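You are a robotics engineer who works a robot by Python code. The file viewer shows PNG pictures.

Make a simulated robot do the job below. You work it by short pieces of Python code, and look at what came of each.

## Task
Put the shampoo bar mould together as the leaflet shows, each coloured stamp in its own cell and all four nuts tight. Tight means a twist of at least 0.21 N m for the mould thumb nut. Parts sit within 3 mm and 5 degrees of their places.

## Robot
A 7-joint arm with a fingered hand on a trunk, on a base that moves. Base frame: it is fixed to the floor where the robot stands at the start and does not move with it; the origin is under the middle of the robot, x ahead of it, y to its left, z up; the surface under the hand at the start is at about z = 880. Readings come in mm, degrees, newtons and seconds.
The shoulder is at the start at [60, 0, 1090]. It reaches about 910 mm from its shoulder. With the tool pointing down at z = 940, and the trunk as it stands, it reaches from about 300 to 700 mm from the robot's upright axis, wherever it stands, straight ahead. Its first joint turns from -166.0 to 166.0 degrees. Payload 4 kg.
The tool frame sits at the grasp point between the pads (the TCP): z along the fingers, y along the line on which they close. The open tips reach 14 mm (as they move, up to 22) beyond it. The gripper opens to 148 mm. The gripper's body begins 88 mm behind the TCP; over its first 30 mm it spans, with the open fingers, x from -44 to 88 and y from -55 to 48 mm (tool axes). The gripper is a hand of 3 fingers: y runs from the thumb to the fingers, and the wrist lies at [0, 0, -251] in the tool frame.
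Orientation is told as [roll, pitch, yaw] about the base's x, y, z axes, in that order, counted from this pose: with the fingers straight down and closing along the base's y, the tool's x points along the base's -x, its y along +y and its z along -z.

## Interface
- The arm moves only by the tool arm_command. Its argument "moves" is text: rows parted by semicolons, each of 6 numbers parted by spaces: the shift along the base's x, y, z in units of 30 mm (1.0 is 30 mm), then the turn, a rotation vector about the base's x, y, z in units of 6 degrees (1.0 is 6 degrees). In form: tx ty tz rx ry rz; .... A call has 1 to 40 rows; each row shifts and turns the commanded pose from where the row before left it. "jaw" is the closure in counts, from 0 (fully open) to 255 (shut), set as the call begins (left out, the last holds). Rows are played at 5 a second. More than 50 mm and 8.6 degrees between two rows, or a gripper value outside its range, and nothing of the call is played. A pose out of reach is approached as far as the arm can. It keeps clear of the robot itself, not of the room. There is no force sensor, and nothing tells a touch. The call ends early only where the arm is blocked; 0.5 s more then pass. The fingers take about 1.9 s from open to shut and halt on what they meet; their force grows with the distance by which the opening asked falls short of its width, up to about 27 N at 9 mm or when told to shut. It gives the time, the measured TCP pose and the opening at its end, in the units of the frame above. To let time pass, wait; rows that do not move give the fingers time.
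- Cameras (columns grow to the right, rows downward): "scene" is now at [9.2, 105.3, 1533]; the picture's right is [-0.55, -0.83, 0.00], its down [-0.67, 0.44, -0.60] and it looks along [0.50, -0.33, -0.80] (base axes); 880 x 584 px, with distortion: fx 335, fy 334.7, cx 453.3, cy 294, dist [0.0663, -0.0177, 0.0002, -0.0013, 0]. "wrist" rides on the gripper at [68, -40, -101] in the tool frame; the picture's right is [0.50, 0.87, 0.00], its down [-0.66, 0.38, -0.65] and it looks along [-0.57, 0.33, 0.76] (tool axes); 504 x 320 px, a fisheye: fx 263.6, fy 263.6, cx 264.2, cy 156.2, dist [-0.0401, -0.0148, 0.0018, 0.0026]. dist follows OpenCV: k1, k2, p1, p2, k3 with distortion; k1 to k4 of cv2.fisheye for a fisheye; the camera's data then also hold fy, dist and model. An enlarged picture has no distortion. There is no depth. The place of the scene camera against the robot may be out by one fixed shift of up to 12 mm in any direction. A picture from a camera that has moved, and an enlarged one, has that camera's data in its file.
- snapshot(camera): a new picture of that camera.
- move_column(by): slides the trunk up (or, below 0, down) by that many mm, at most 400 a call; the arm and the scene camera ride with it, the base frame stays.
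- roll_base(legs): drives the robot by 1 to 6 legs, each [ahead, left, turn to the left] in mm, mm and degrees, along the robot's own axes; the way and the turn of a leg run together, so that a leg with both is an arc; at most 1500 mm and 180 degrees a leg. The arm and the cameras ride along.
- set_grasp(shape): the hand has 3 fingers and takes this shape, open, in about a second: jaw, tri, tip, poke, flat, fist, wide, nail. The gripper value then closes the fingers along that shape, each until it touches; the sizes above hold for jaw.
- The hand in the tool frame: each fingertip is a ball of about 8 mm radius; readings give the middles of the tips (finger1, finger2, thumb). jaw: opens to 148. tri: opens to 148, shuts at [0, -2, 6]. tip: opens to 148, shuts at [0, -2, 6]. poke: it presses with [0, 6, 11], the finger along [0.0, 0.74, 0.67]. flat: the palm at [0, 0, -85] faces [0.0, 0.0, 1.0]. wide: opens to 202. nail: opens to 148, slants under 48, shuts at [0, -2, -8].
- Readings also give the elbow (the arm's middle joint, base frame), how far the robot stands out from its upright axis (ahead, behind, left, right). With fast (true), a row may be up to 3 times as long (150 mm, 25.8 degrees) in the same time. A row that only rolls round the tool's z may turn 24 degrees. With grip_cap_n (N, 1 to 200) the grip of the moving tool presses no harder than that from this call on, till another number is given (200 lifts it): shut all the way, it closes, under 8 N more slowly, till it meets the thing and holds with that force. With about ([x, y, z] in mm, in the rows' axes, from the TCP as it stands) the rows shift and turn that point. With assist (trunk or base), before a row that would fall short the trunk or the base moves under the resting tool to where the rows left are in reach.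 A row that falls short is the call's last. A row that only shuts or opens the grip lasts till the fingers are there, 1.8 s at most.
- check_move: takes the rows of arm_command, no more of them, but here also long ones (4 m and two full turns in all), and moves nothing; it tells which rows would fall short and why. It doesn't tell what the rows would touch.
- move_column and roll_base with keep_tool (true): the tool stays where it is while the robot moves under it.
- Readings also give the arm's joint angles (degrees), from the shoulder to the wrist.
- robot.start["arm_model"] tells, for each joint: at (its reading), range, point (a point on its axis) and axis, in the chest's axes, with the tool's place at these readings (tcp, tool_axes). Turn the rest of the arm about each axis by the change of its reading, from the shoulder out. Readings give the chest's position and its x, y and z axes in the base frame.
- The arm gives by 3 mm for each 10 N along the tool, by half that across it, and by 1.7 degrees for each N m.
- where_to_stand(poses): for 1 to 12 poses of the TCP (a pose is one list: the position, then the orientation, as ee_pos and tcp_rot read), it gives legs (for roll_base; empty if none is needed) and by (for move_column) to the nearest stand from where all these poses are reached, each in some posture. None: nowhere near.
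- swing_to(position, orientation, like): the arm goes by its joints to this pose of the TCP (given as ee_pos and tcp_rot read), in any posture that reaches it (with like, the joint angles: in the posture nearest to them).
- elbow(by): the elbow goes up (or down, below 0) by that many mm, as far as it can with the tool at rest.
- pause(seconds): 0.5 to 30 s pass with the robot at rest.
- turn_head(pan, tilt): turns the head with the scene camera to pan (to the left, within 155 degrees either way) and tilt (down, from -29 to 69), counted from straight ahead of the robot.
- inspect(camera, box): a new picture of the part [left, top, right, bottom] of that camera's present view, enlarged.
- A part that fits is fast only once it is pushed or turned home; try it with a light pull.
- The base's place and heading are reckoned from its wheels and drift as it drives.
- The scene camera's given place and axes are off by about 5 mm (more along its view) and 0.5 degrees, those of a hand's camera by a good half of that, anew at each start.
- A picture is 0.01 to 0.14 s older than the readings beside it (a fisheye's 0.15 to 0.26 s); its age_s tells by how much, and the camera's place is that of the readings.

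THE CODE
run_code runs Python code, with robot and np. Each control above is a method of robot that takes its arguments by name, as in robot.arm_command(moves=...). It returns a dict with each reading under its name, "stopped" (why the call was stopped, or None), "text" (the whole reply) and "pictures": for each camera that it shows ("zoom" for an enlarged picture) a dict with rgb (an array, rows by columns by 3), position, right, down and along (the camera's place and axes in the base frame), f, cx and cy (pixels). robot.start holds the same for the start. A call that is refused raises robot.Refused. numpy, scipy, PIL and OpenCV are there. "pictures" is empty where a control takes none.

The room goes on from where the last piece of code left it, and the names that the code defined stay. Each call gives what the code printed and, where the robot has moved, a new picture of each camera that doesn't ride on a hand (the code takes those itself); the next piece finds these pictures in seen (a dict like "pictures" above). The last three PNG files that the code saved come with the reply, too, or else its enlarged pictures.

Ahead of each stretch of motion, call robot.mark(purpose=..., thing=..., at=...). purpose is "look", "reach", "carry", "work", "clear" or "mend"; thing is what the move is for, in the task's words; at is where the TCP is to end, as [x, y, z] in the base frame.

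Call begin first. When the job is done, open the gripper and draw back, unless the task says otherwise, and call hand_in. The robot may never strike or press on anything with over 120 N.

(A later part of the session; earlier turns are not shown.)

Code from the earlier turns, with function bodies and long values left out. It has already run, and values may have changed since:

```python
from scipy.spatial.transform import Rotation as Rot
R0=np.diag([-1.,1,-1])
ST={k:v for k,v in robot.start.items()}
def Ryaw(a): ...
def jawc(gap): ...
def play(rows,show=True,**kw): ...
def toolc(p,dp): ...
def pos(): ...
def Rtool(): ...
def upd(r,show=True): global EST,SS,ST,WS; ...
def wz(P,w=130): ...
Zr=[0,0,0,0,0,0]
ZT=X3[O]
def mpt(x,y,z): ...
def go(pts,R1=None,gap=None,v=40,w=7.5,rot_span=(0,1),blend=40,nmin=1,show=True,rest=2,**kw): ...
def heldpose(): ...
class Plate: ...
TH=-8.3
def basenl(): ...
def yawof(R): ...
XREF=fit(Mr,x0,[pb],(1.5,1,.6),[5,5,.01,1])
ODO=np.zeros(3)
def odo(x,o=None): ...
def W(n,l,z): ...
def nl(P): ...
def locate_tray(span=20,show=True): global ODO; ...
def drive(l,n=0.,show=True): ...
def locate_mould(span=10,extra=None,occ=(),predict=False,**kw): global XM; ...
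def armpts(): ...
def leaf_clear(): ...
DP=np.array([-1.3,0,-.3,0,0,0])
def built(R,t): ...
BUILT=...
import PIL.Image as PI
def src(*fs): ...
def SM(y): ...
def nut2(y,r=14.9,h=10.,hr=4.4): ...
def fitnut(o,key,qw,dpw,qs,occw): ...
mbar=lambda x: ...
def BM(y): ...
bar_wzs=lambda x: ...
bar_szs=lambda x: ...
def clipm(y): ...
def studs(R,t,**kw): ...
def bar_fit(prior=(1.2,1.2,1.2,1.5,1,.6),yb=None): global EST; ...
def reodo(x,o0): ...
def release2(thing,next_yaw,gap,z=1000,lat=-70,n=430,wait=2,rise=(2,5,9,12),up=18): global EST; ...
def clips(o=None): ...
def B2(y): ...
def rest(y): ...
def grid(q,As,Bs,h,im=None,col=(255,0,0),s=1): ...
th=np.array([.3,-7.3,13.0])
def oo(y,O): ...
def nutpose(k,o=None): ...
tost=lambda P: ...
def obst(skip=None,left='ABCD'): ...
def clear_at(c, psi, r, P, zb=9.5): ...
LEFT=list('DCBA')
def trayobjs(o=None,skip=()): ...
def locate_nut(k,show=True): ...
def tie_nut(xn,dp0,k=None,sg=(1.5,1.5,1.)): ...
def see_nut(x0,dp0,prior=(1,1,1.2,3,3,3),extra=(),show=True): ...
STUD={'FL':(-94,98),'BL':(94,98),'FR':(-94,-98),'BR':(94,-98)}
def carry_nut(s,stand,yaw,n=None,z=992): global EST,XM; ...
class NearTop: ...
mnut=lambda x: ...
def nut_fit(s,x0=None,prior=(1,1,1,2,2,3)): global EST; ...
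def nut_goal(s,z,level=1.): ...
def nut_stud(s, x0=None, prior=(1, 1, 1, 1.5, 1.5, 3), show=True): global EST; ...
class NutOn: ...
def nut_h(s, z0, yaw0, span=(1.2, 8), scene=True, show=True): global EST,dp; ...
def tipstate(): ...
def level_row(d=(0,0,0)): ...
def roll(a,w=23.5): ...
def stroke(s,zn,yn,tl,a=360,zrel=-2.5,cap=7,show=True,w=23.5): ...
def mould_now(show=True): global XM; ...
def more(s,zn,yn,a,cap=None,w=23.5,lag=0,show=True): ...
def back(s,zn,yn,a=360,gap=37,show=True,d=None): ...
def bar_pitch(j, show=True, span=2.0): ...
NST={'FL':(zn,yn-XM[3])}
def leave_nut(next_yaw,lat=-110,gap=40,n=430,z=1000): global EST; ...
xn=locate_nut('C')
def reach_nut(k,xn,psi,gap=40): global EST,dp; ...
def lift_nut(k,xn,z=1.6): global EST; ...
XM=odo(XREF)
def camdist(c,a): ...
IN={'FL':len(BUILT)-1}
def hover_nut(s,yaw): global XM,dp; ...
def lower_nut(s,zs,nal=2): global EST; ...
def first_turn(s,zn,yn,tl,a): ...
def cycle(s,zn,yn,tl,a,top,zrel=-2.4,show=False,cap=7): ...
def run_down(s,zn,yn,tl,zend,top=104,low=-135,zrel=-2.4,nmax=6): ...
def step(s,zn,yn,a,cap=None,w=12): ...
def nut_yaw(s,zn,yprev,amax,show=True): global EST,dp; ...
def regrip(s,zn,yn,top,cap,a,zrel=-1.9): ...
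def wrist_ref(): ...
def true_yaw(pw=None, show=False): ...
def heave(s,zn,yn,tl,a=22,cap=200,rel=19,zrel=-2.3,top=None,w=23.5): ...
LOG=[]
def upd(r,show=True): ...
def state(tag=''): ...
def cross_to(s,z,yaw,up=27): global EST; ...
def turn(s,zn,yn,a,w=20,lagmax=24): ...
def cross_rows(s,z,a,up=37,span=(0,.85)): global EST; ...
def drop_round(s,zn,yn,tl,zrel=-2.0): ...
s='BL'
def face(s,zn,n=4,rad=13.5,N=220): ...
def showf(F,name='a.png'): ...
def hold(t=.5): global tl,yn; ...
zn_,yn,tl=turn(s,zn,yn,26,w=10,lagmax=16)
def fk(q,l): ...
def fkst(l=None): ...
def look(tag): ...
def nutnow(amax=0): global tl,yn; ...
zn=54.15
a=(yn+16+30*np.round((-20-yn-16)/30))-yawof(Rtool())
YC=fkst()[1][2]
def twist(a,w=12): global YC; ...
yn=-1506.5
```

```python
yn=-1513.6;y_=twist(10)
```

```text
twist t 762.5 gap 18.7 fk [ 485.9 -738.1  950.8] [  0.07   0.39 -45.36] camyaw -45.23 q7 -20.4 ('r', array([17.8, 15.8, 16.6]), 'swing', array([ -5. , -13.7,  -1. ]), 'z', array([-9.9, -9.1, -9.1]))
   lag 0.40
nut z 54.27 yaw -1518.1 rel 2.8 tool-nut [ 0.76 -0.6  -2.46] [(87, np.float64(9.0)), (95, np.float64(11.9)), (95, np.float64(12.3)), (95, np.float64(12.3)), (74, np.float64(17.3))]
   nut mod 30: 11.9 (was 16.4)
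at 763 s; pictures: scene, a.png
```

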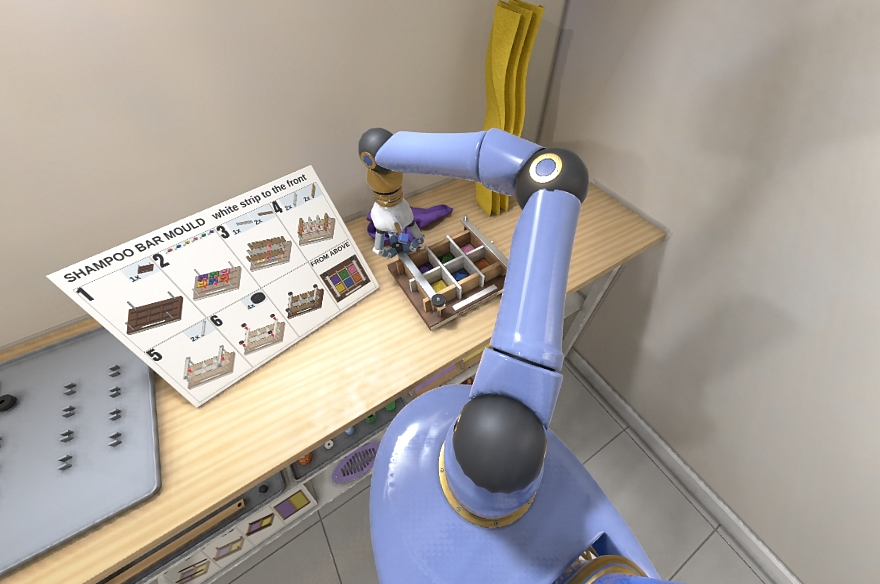

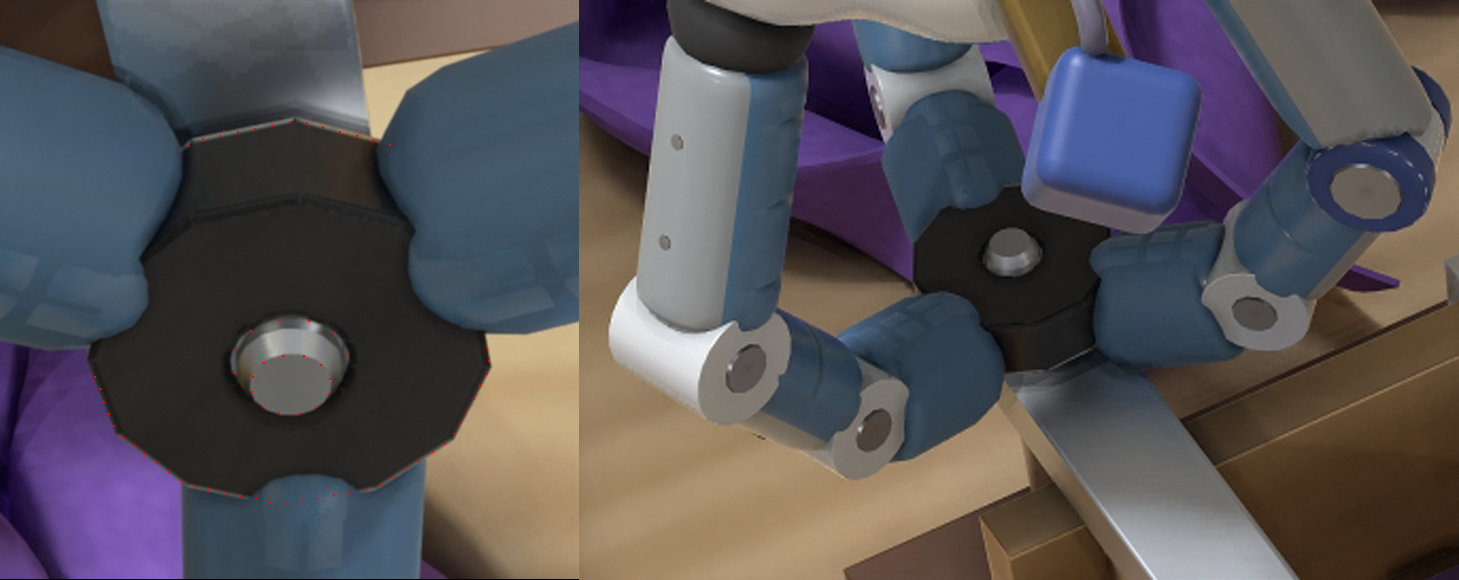

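```python
yn=-1518.1
def hold(t=1.):
    upd(robot.pause(seconds=t),False);look('held');print('   lag %.2f'%((fkst()[1][2]-YC+180)%360-180));return nutnow(8)
y_=hold(1.)
```

```text
held t 763.5 gap 18.9 fk [ 485.9 -738.1  950.8] [  0.07   0.39 -45.36] camyaw -45.22 q7 -20.4 ('r', array([18.3, 15.8, 16.6]), 'swing', array([ -6.1, -13.7,  -1. ]), 'z', array([-10.1,  -9.1,  -9.1]))
   lag 0.40
nut z 54.24 yaw -1520.4 rel 5.1 tool-nut [ 0.71 -0.66 -2.63] [(67, np.float64(3.0)), (98, np.float64(9.6)), (99, np.float64(9.6)), (99, np.float64(9.6)), (71, np.float64(20.7))]
   nut mod 30: 9.6 (was 11.9)
at 764 s; pictures: scene, a.png
```

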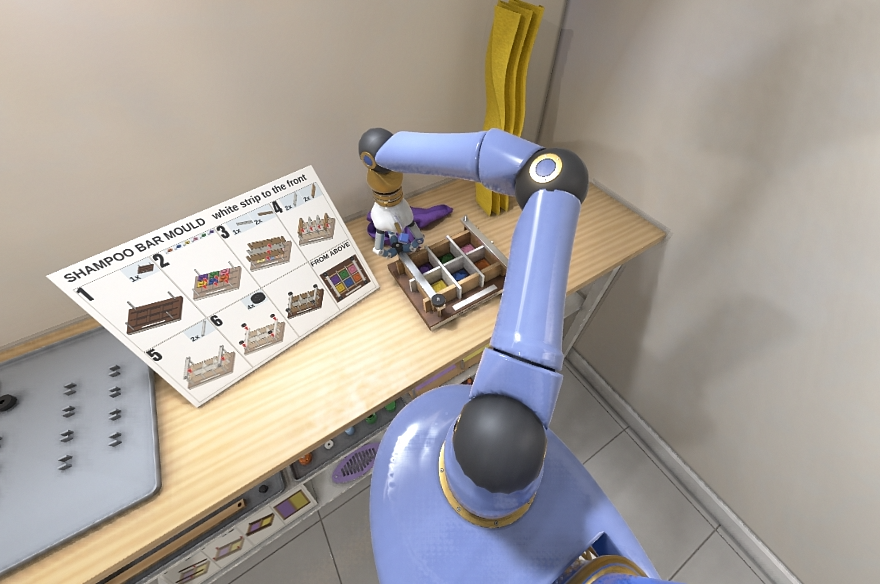

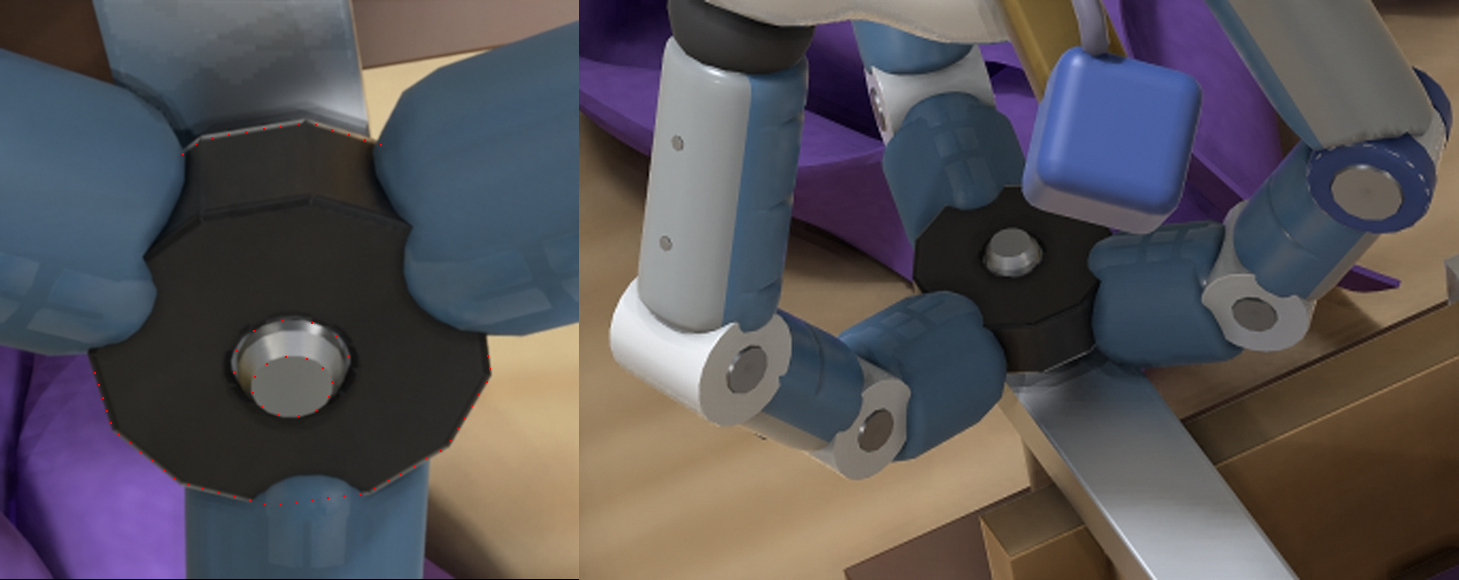

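```python
yn=-1520.4;y_=twist(20,w=3)
```

```text
twist t 766.0 gap 18.4 fk [ 486.1 -736.9  951.9] [ -0.23   0.09 -65.44] camyaw -65.47 q7 -1.4 ('r', array([17.8, 16.4, 17.6]), 'swing', array([  0. , -18.2,  -0.7]), 'z', array([-9.1, -8.9, -7.9]))
   lag 0.32
nut z 54.14 yaw -1522.8 rel 17.3 tool-nut [ 0.95  0.44 -1.7 ] [(73, np.float64(15.7)), (100, np.float64(7.2)), (100, np.float64(7.7)), (100, np.float64(7.7)), (100, np.float64(7.8))]
   nut mod 30: 7.2 (was 9.6)
at 766 s; pictures: scene, a.png
```

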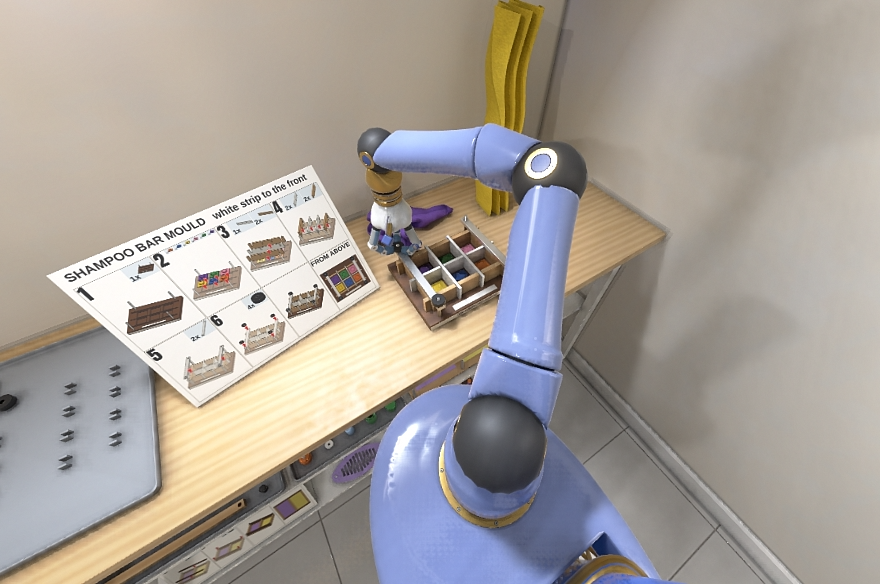

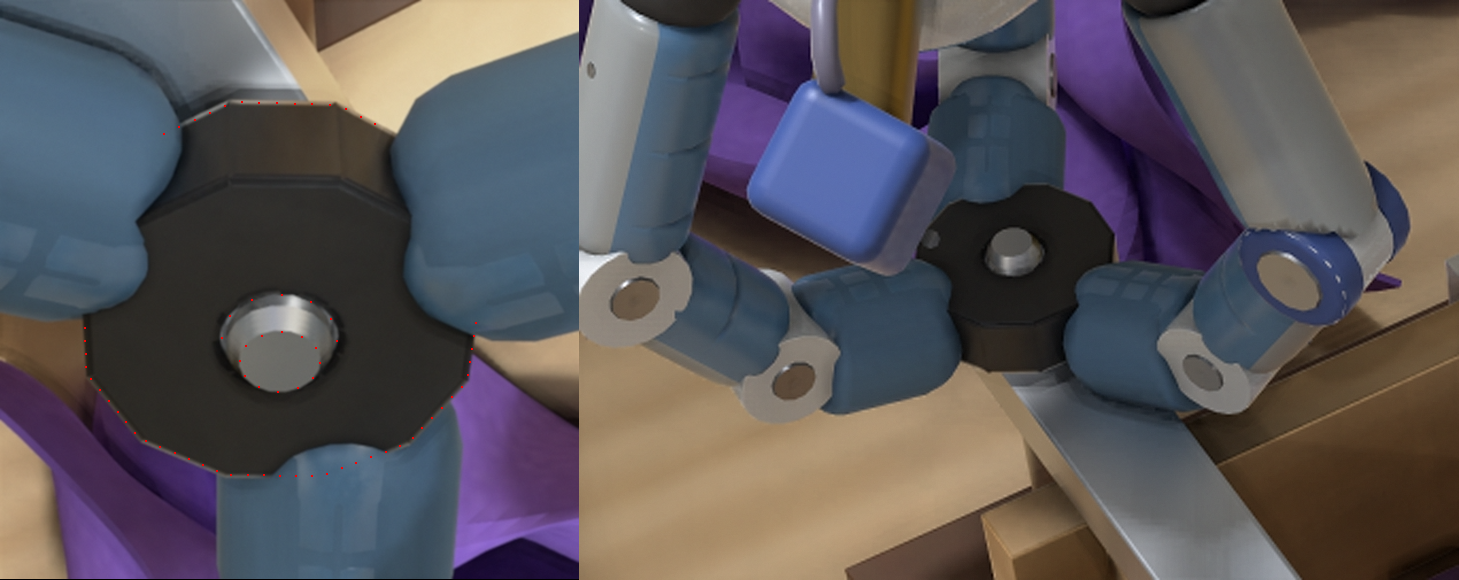

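```python
yn=-1522.8
play([Zr,Zr],jaw=jawc(38),show=False);look('open');y_=nutnow(0);z_,y_,tl=nut_h(s,zn,y_,span=(.4,3))
```

```text
open t 767.8 gap 36.5 fk [ 485.6 -737.5  950.6] [ -0.32   0.19 -65.5 ] camyaw -65.52 q7 -1.4 ('r', array([26.4, 26.4, 26.9]), 'swing', array([ 0.3, -0.4,  0.6]), 'z', array([-8.5, -8.4, -7.4]))
nut z 54.15 yaw -1520.6 rel 15.1 tool-nut [ 0.18 -0.36 -2.33] [(85, np.float64(1.2)), (135, np.float64(9.3)), (135, np.float64(9.4)), (135, np.float64(9.4)), (94, np.float64(16.5))]
   nut mod 30: 9.4 (was 7.2)
[(173, 0.05), (124, 0.06)]
nut z 54.30 (sd 0.11) yaw -1520.6  tool-nut [ 0.22 -0.39 -2.4 ] tool yaw -65.54 rel 15.0 hand [-0.17  1.08  0.09] shift [-0.01 -1.16]
at 768 s; pictures: scene, a.png
```

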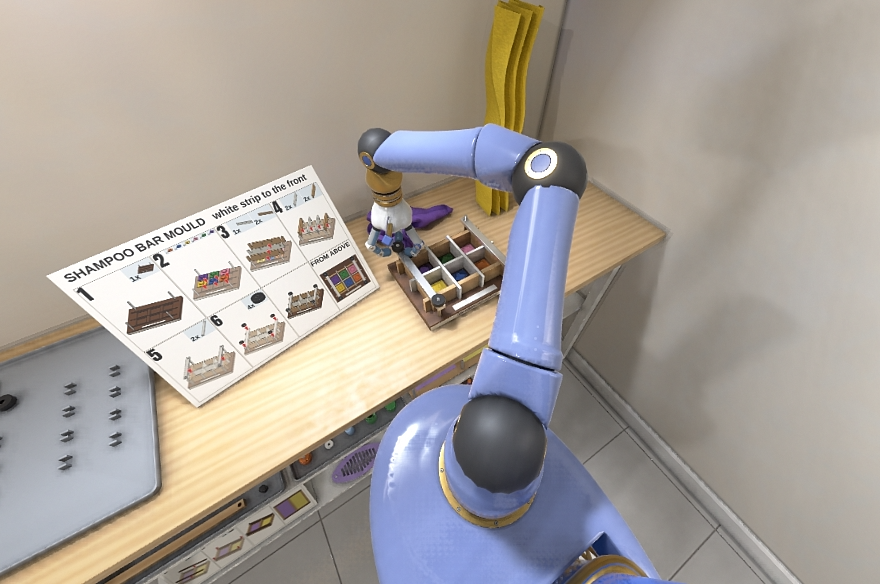

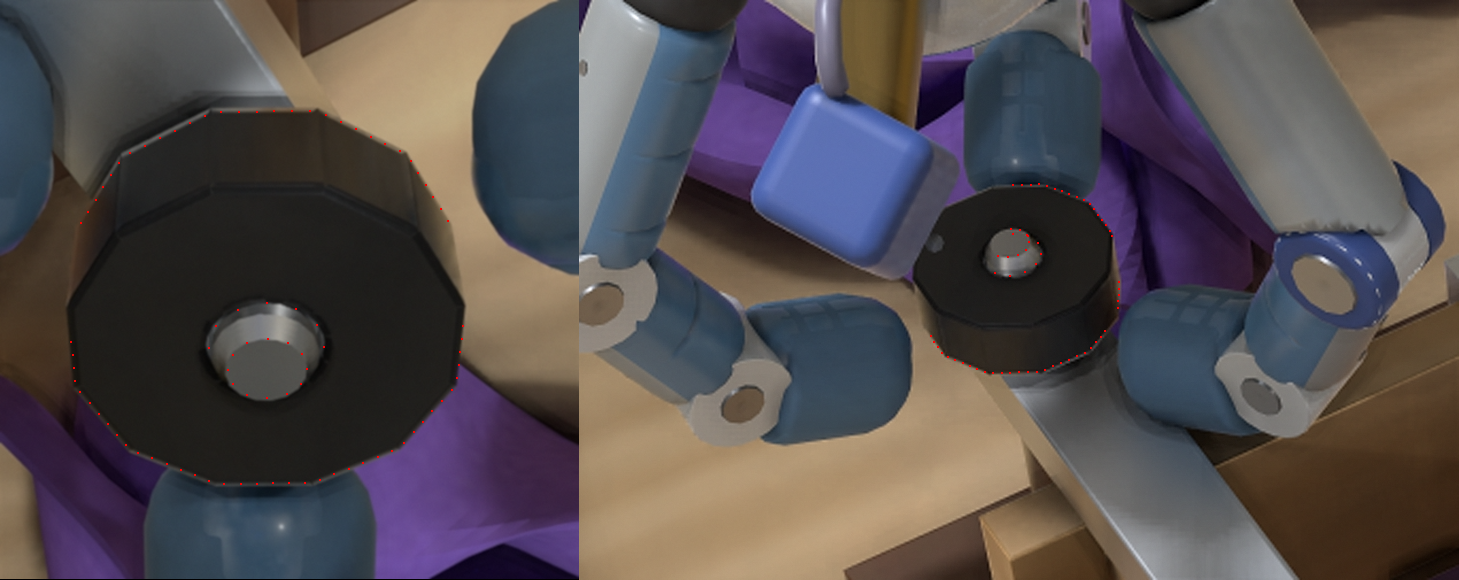

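```python
NST['BL']=(54.17,-1520.6-XM[3]);BUILT[IN['BL']]=(mnut,np.array([94,98,54.17,0,0,NST['BL'][1]%30]))
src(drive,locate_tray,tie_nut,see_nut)
print(LEFT,nl(nutpose('B')[:3]),nl(nutpose('A')[:3]),basenl())
```

```text
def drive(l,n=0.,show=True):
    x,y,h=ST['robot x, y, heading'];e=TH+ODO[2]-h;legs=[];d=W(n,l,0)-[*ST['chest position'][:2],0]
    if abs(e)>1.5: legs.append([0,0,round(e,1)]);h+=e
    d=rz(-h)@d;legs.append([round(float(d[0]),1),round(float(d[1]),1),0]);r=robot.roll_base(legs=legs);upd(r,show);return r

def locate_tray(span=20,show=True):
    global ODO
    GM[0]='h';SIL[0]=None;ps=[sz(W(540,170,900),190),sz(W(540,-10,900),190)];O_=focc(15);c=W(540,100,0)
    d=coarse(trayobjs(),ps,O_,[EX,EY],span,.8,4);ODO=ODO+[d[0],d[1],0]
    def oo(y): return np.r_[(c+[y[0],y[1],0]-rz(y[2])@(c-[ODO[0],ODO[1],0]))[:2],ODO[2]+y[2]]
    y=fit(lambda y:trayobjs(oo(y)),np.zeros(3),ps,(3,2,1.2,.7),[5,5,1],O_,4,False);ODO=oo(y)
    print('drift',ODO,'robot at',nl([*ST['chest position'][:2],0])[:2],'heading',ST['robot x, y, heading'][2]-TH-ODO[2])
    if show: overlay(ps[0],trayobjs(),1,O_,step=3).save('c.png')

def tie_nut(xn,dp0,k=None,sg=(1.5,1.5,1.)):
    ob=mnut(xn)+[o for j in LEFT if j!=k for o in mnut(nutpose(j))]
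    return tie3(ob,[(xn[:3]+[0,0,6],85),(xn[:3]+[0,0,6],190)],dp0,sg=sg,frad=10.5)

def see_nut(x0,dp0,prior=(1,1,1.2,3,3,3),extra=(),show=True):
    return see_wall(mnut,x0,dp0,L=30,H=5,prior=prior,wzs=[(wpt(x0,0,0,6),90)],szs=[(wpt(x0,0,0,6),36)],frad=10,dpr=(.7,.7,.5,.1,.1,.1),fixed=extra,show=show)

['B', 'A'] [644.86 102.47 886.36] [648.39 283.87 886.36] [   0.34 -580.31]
at 768 s; pictures: none, as the robot has not moved
```

```python
leave_nut(18,lat=-105,gap=40,n=425)
x0=nutpose('B');robot.mark(purpose='reach',thing='mould thumb nut',at=list(map(float,[x0[0],x0[1],ZT+1.6])))
leaf_clear();drive(205);locate_tray(span=24);xn=locate_nut('B');print(xn,nl(xn[:3]))
```

```text
[-100.4, -61.6, -82.3, 116.5, -61.3, 84.2, -75.2] [-0.2, 0.3, 18.2]
Traceback (most recent call last):
  File "code307", line 3, in <module>
    leaf_clear();drive(205);locate_tray(span=24);xn=locate_nut('B');print(xn,nl(xn[:3]))
    ~~~~~~~~~~^^
  File "code75", line 8, in leaf_clear
    P=armpts();Lf=[W(*p) for p in LEAF];E=[(0,1),(0,2),(1,3),(0,4),(1,5)]
  File "code75", line 3, in armpts
    C=np.array(ST['chest axes']).T;_,_,P=fk(ST['joint angles']);return np.array(ST['chest position'])+P@C.T
                                         ~~^^^^^^^^^^^^^^^^^^^^
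TypeError: fk() missing 1 required positional argument: 'l'
at 772 s; pictures: scene
```

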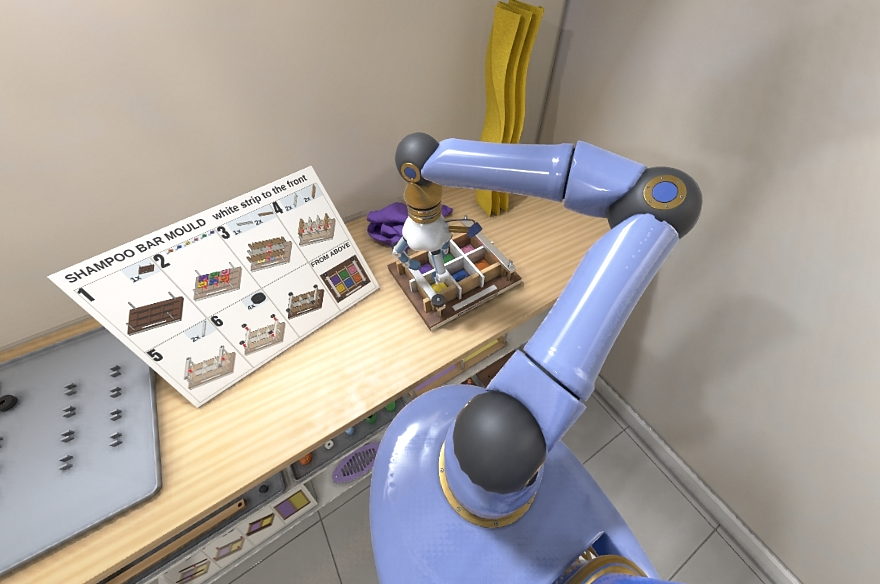

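```python
import types,linecache
new=['fk','AM','turn','hold','twist','look','state','face','showf','LOG','F0','F1','Y0','YC','nutnow','fkst','fs','im','a','y','q','rows','r','l','e','t','R']
for k,v in list(globals().items()):
    if isinstance(v,types.FunctionType) and v.__code__.co_filename.startswith('code'):
        def names(c): return set(c.co_names).union(*[names(x) for x in c.co_consts if isinstance(x,types.CodeType)])
        u=names(v.__code__)&set(new)
        if u: print(k,v.__code__.co_filename,u)
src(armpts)
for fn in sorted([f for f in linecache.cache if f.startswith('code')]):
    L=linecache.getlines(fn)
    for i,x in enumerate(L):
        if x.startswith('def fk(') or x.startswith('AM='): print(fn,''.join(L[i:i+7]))
```

```text
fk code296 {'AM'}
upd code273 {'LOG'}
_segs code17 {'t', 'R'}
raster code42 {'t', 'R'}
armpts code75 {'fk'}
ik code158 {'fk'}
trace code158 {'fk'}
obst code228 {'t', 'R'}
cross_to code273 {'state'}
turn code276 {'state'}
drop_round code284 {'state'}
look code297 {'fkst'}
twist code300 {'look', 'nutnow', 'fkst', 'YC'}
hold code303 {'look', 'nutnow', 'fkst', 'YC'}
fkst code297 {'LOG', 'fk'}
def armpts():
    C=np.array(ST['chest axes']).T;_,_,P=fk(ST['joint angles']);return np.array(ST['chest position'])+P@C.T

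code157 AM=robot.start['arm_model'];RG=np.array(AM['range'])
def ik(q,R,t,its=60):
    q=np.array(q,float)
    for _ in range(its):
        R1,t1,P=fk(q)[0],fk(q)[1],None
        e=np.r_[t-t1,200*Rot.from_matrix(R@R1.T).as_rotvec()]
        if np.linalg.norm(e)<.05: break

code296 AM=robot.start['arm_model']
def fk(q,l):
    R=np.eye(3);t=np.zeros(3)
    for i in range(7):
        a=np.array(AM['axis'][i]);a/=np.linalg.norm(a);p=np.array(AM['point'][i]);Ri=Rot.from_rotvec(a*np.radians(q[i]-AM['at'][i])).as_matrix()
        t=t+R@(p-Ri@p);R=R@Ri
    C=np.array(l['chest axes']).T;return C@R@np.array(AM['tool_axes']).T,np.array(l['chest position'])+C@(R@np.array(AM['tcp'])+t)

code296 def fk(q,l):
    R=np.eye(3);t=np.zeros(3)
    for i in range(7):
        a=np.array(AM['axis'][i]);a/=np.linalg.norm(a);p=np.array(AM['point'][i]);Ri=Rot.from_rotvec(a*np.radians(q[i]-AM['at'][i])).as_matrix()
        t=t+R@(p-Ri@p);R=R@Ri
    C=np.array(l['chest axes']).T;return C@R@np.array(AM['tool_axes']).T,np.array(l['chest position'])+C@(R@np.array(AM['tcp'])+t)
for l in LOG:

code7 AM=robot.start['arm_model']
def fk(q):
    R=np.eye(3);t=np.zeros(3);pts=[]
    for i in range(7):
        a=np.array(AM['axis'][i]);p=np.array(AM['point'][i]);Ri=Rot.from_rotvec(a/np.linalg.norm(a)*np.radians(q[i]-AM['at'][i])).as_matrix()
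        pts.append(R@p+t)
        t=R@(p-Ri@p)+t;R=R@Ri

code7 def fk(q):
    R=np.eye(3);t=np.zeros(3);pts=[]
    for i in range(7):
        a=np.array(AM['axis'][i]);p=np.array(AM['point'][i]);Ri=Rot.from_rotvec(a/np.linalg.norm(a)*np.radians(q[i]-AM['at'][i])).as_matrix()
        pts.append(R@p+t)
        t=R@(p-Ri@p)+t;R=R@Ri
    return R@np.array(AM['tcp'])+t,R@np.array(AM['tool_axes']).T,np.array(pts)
at 772 s; pictures: none, as the robot has not moved
```

```python
fkb=fk
L=linecache.getlines('code7');i=[k for k,x in enumerate(L) if x.startswith('def fk(')][0];exec(''.join(L[i:i+7]))
def fkst(l=None):
    l=l or LOG[-1];l={**ST,**l};R,t=fkb(l['joint angles'],l);return t,Rot.from_matrix(R@R0).as_euler('xyz',degrees=True)
leaf_clear();print(nl(pos()));drive(205);locate_tray(span=24);xn=locate_nut('B');print(xn,nl(xn[:3]))
```

```text
axis distance to leaflet: forearm 294 hand 177 camera 306
[ 427.62 -684.82 1000.64]
t 776.8 pos [430.0, 43.3, 999.3] cam [428.71  44.03 998.69] rot [-0.1, 0.3, 17.7] [-0.11  0.37 17.69] gap 39.7 tips [[24.3, 13.7, -7.4], [-25.6, 13.7, -8.4], [0.5, -28.5, -8.0]] 
 q [-100.4, -61.6, -82.3, 116.4, -61.3, 84.2, -75.1] base [11.2, 194.2, -4.6] chest [14.7, 192.9, 1101.7] stop None
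drift [-13.11 -18.67   3.17] robot at [  8.78 213.2 ] heading 0.5280053426196387
[(73, 0.06)]
fit [637.72  26.19  -6.53] sd [0.08 0.07 1.49]
shift [-0.61  0.43  0.27]
[637.72  26.19 886.36   0.     0.    -6.53] [644.21 102.85 886.36]
at 777 s; pictures: scene, c.png, b.png
```

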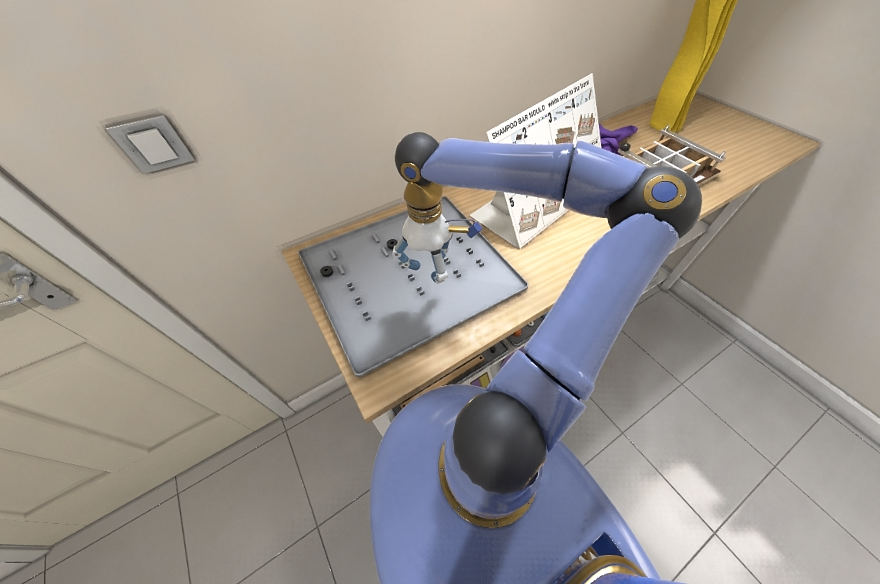

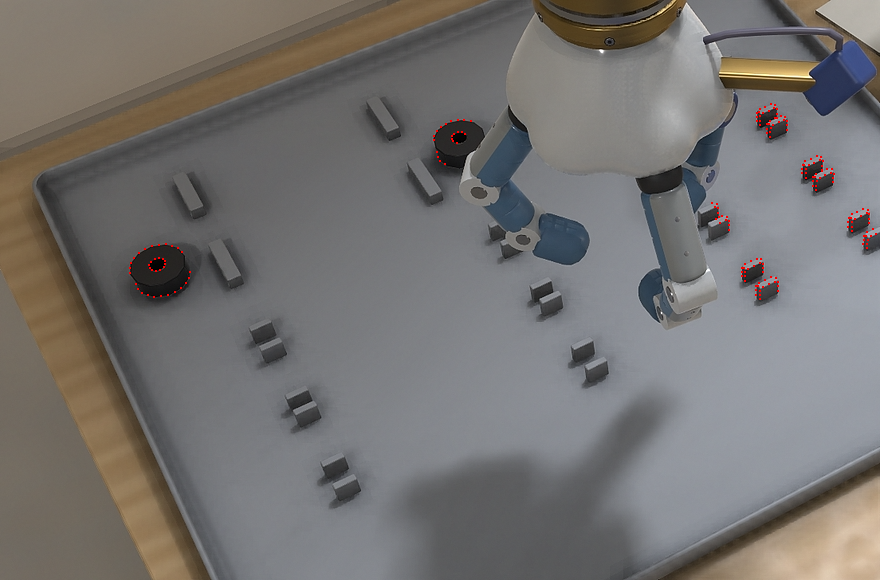

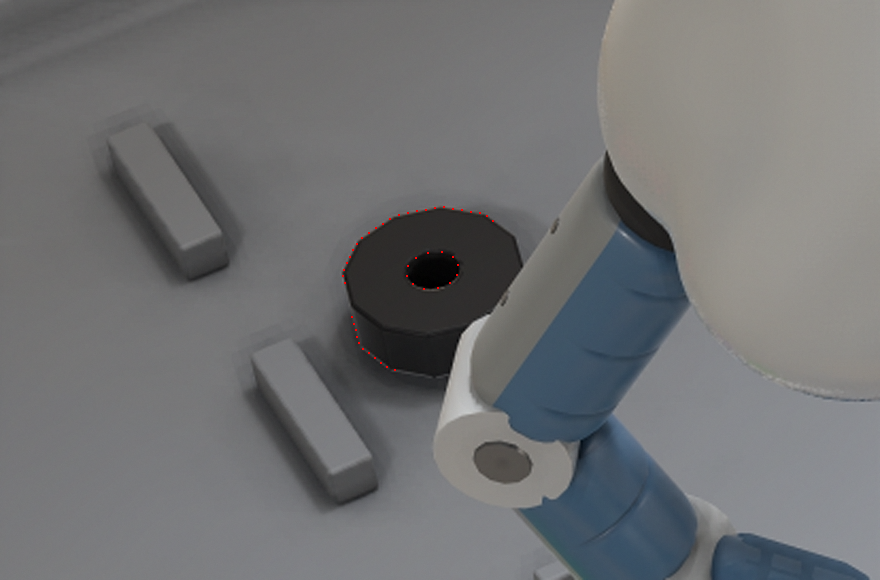

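```python
P=obst('B','BA')
for zb in (9.5,11,12): print(zb,[(p,round(min(clear_at(xn,p,r,P,zb) for r in(21,25,28)),1)) for p in (0,4,8.5,12,15,18,21,25,30,38.5)])
print(TH+ODO[2])
```

```text
9.5 [(0, np.float64(-3.7)), (4, np.float64(-3.0)), (8.5, np.float64(-1.9)), (12, np.float64(-0.7)), (15, np.float64(0.3)), (18, np.float64(-0.8)), (21, np.float64(-1.9)), (25, np.float64(-3.3)), (30, np.float64(-5.1)), (38.5, np.float64(-7.6))]
11 [(0, np.float64(-2.4)), (4, np.float64(-1.6)), (8.5, np.float64(-0.6)), (12, np.float64(0.3)), (15, np.float64(0.6)), (18, np.float64(-0.4)), (21, np.float64(-1.5)), (25, np.float64(-2.8)), (30, np.float64(-4.4)), (38.5, np.float64(-6.3))]
12 [(0, np.float64(-1.5)), (4, np.float64(-0.8)), (8.5, np.float64(0.2)), (12, np.float64(1.1)), (15, np.float64(0.9)), (18, np.float64(-0.1)), (21, np.float64(-1.0)), (25, np.float64(-2.3)), (30, np.float64(-3.7)), (38.5, np.float64(-5.3))]
-5.128005342619638
at 777 s; pictures: none, as the robot has not moved
```

```python
reach_nut('B',xn,13.5,gap=37);print(ST['finger_gap'],tipstate())
PI.fromarray(wz(xn[:3]+[0,0,4],260)['rgb']).resize((800,800),PI.BICUBIC).save('c.png')
```

```text
t 780.0 pos [639.3, 27.3, 896.7] cam [638.89  27.58 895.92] rot [-0.2, -0.2, 13.4] [-0.04 -0.13 13.42] gap 36.2 tips [[22.8, 12.9, -7.3], [-23.1, 13.4, -7.9], [0.0, -26.0, -9.0]] 
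 q [-137.6, -72.4, -109.5, 68.1, -66.2, 79.3, -87.8] base [11.1, 194.0, -4.6] chest [15.5, 191.3, 1100.9] stop None
[(68, 0.06), (68, 0.12)]
hand [-1.19 -0.18  0.15  0.   -0.01 -0.  ] sd [0.14 0.14 0.25]
tool [-0.02  1.21 13.71]
axis distance to leaflet: forearm 238 hand 251 camera 194
36.2 ('r', array([26.2, 26.7, 26. ]), 'swing', array([-0.5, -0.1,  0. ]), 'z', array([-7.3, -7.9, -9. ]))
at 780 s; pictures: scene, a.png, b.png, c.png
```

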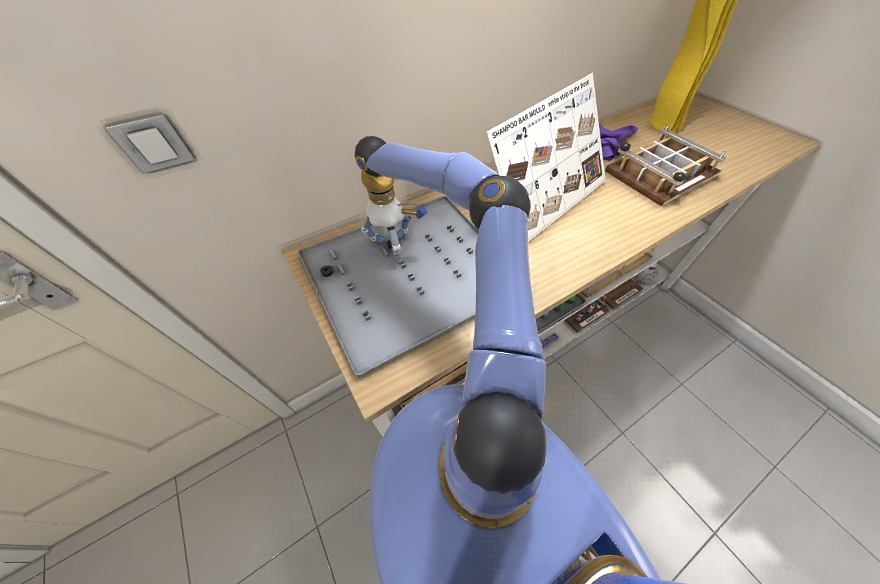

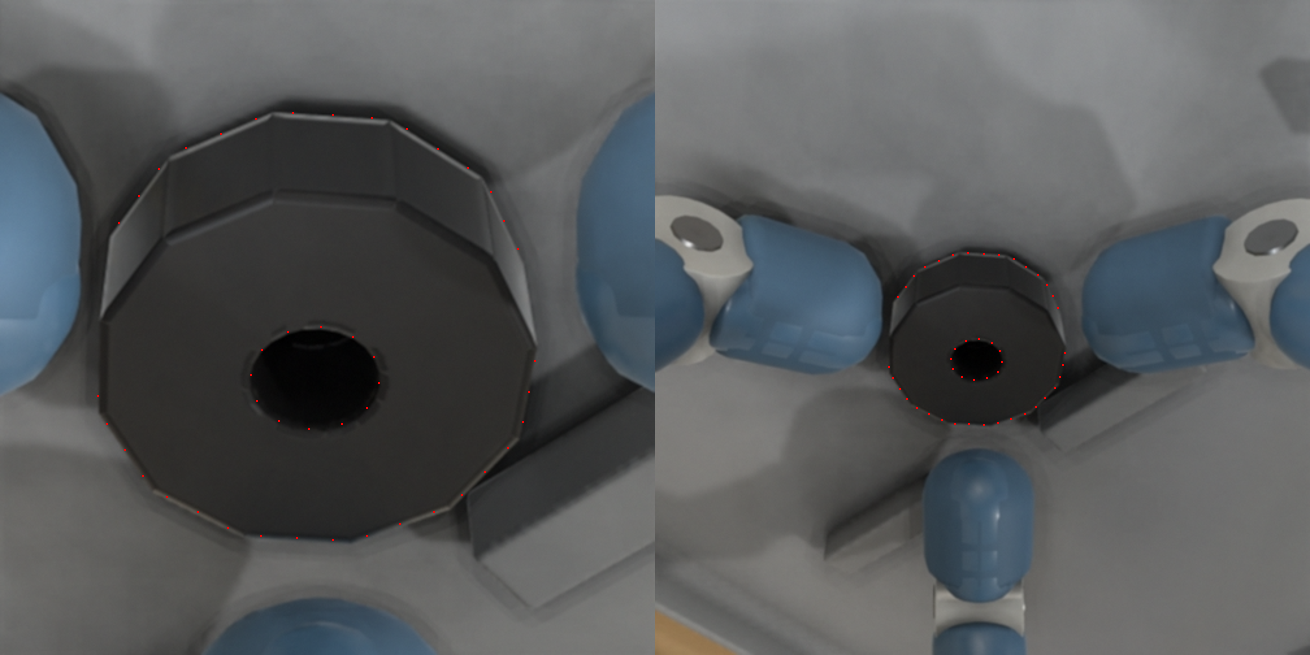

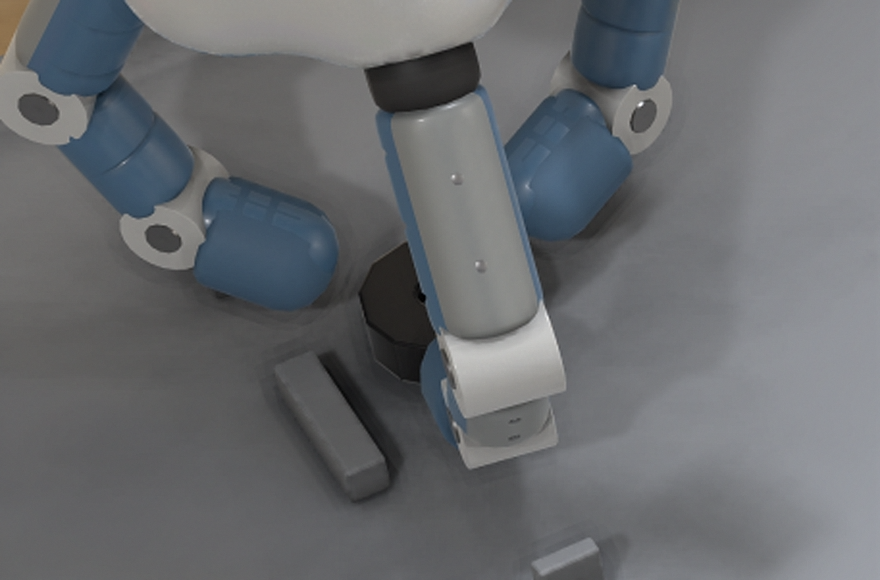

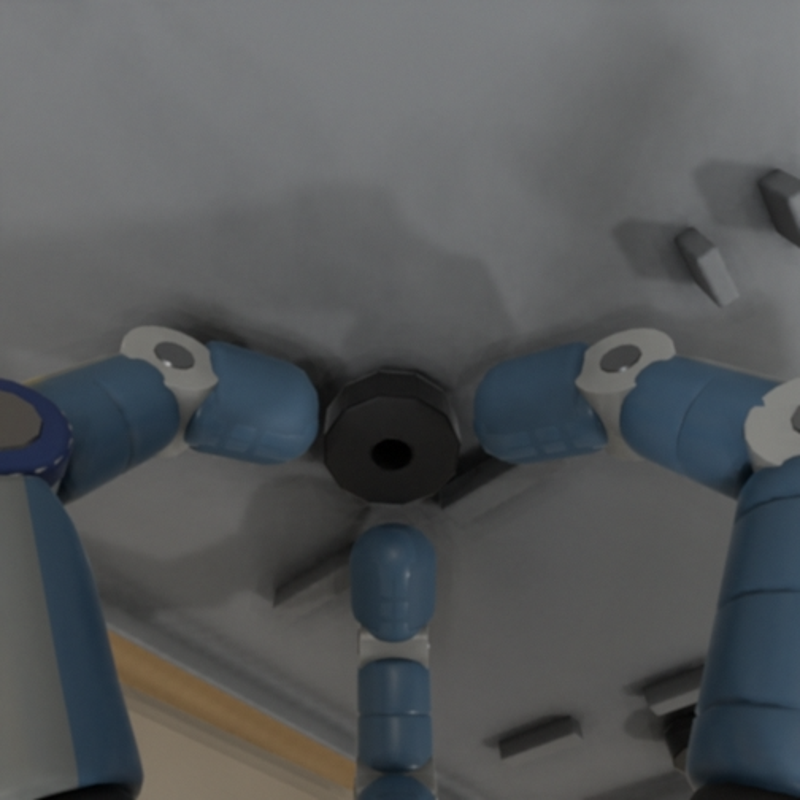

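```python
xh,dp=lift_nut('B',xn,z=3.0);print(ST['finger_gap'],tipstate(),th,xh)
```

```text
t 783.0 pos [639.2, 26.4, 886.5] cam [639.37  25.96 887.66] rot [-0.2, -0.2, 13.4] [-0.15 -0.22 13.36] gap 26.6 tips [[18.0, 10.2, -8.8], [-17.7, 9.9, -9.0], [-0.6, -21.0, -9.0]] 
 q [-137.5, -73.2, -110.0, 68.3, -66.7, 78.5, -87.7] base [11.1, 194.0, -4.6] chest [15.5, 191.4, 1100.9] stop None
[[-19.9, 3.1, 10.1], [13.7, 15.0, 10.5], [8.2, -19.9, 10.5]]
t 784.5 pos [639.9, 25.4, 916.2] cam [637.63  26.09 917.46] rot [-0.2, -0.2, 13.4] [-0.06 -0.26 13.42] gap 27.7 tips [[18.0, 10.2, -8.8], [-17.7, 9.9, -9.0], [-0.6, -21.0, -9.0]] 
 q [-137.4, -70.9, -108.5, 67.5, -65.2, 81.1, -88.3] base [11.1, 194.0, -4.6] chest [15.4, 191.3, 1100.9] stop None
[(56, 0.05), (23, 0.04)]
part [636.37  25.45 917.65  -1.25   0.42  -4.95] 
hand [-1.68 -0.43 -0.13  0.01 -0.01 -0.  ] in tool [-0.37 -0.31 -0.31] [ 1.2   0.79 18.36] 
tips in part [[-20.8, 4.0, 8.4], [13.1, 14.9, 9.2], [6.7, -19.8, 8.3]]
27.7 ('r', array([20.7, 20.3, 21. ]), 'swing', array([-0.5,  0.8, -1.6]), 'z', array([-8.8, -9. , -9. ])) [-0.37 -0.31 -0.31] [636.37  25.45 917.65  -1.25   0.42  -4.95]
at 785 s; pictures: scene, a.png, b.png
```

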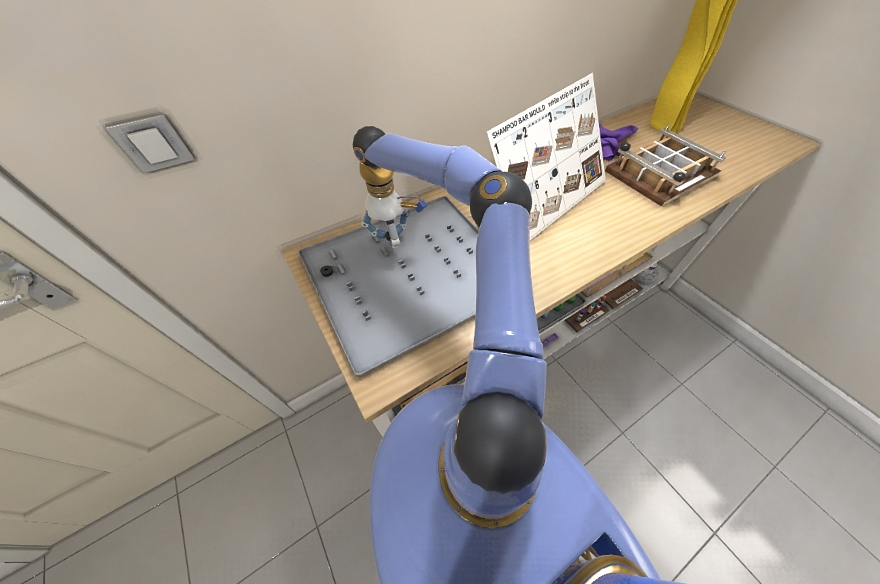

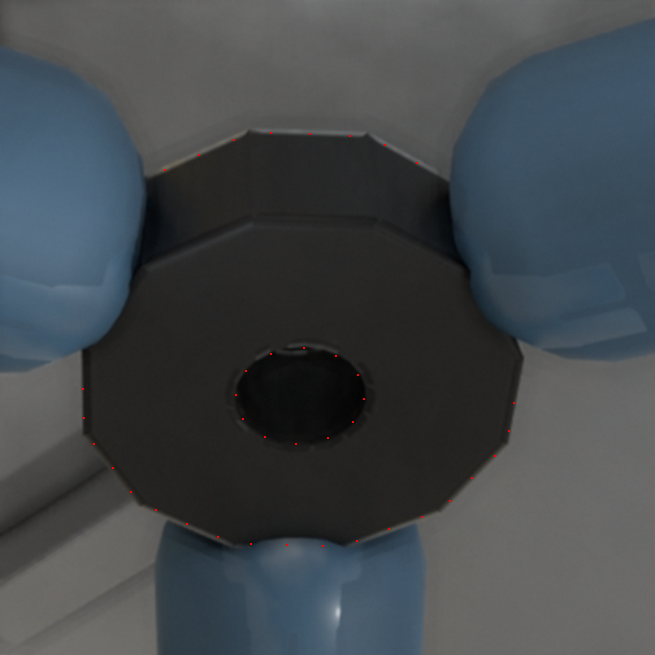

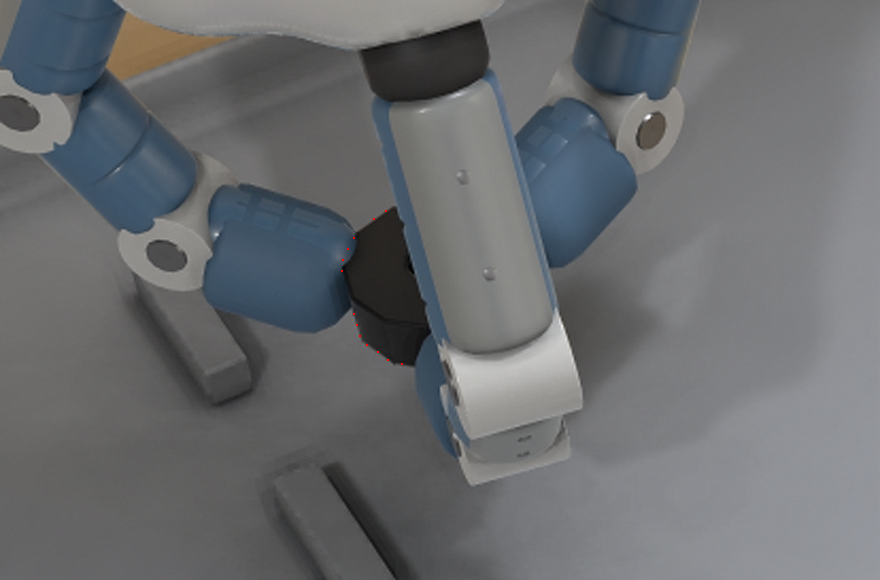

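```python
s='BR';stand=-750;XM=odo(XREF);P=mpt(*STUD[s],0);robot.mark(purpose='carry',thing='mould thumb nut',at=list(map(float,mpt(*STUD[s],66))))
n0,l0,_=nl(P);print(n0,l0);q=W(430,basenl()[1]+l0-stand,992)
go([pos()+[0,0,40],q],Ryaw(ST['robot x, y, heading'][2]+85),v=28,w=8.3,blend=35,rest=0,show=False);print(ST['finger_gap'],ST['joint angles'])
EST=toolc(WS,DP);xh,dp=see_nut(heldpose(),DP)
```

```text
555.0135458074978 -862.4892693591743
26.6 [-99.7, -61.8, -83.0, 117.3, -62.0, 83.1, -138.1]
[(55, 0.05), (53, 0.05)]
part [427.3   42.04 991.92   0.07   1.12  61.15] 
hand [-1.44 -0.57 -0.14  0.   -0.    0.  ] in tool [-0.28 -0.84 -0.77] [-1.26  0.24 19.35] 
tips in part [[-19.3, 2.5, 7.5], [13.9, 14.8, 7.3], [6.8, -20.5, 7.6]]
at 788 s; pictures: scene, a.png, b.png
```

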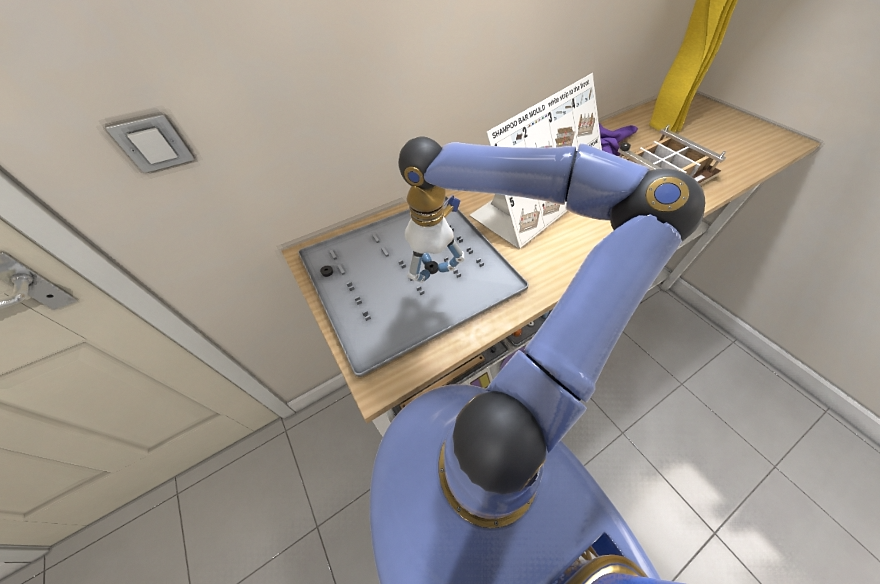

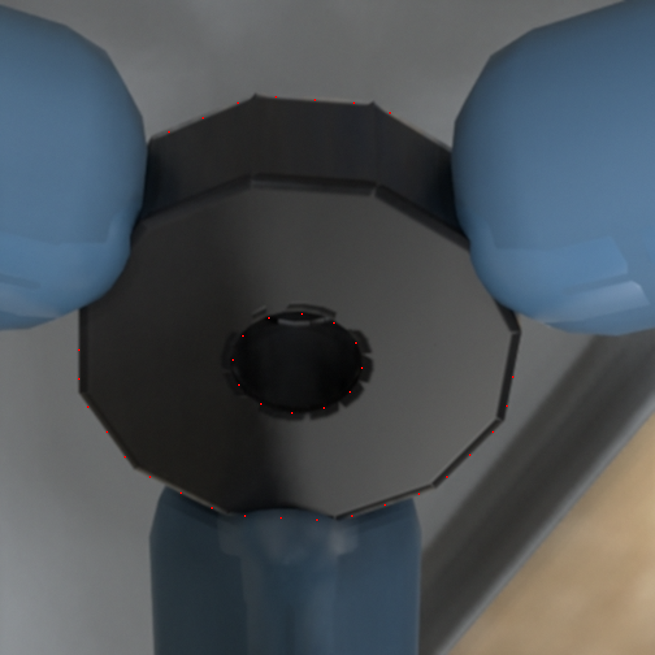

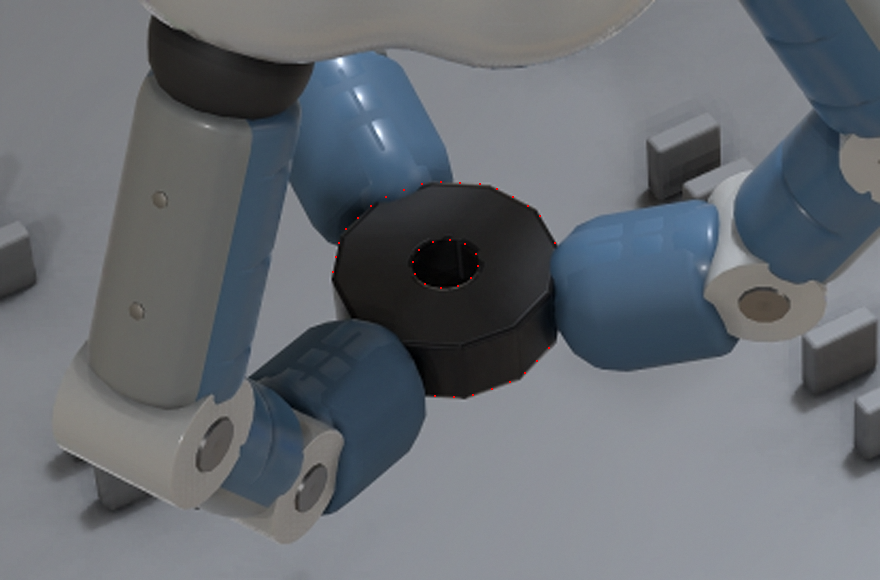

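```python
drive(stand);EST=toolc(WS,DP)
locate_mould(span=24,predict=True,occ=mnut(heldpose())+[Plate()],pockets=[],grooves=[],extra=built);EST=toolc(WS,DP)
xh,dp=see_nut(heldpose(),DP);print(XM,basenl())
```

```text
t 793.8 pos [326.2, -921.4, 991.8] cam [ 324.99 -920.7   991.32] rot [-0.1, 0.1, 80.4] [-0.11  0.17 80.41] gap 26.7 tips [[17.1, 7.7, -8.5], [-18.3, 9.6, -10.3], [0.5, -21.5, -8.9]] 
 q [-99.7, -61.9, -83.1, 117.2, -62.0, 83.1, -138.2] base [-84.5, -768.8, -4.5] chest [-86.0, -769.3, 1102.0] stop None
mould [ 376.66 -829.35  899.7    -5.53] drift [ -6.28 -22.84   2.63] robot at [  -5.55 -750.69]
[(56, 0.08), (51, 0.04)]
part [ 325.46 -921.06  992.51    1.4     2.18   62.2 ] 
hand [-0.44  0.04  0.07  0.    0.01 -0.  ] in tool [ 0.24 -0.97 -1.12] [-2.65 -0.78 18.2 ] 
tips in part [[-18.7, 3.3, 7.3], [14.4, 16.2, 8.3], [6.2, -19.2, 8.7]]
[ 376.66 -829.35  899.7    -5.53] [  -5.55 -750.69]
at 794 s; pictures: scene, c.png, a.png, b.png
```

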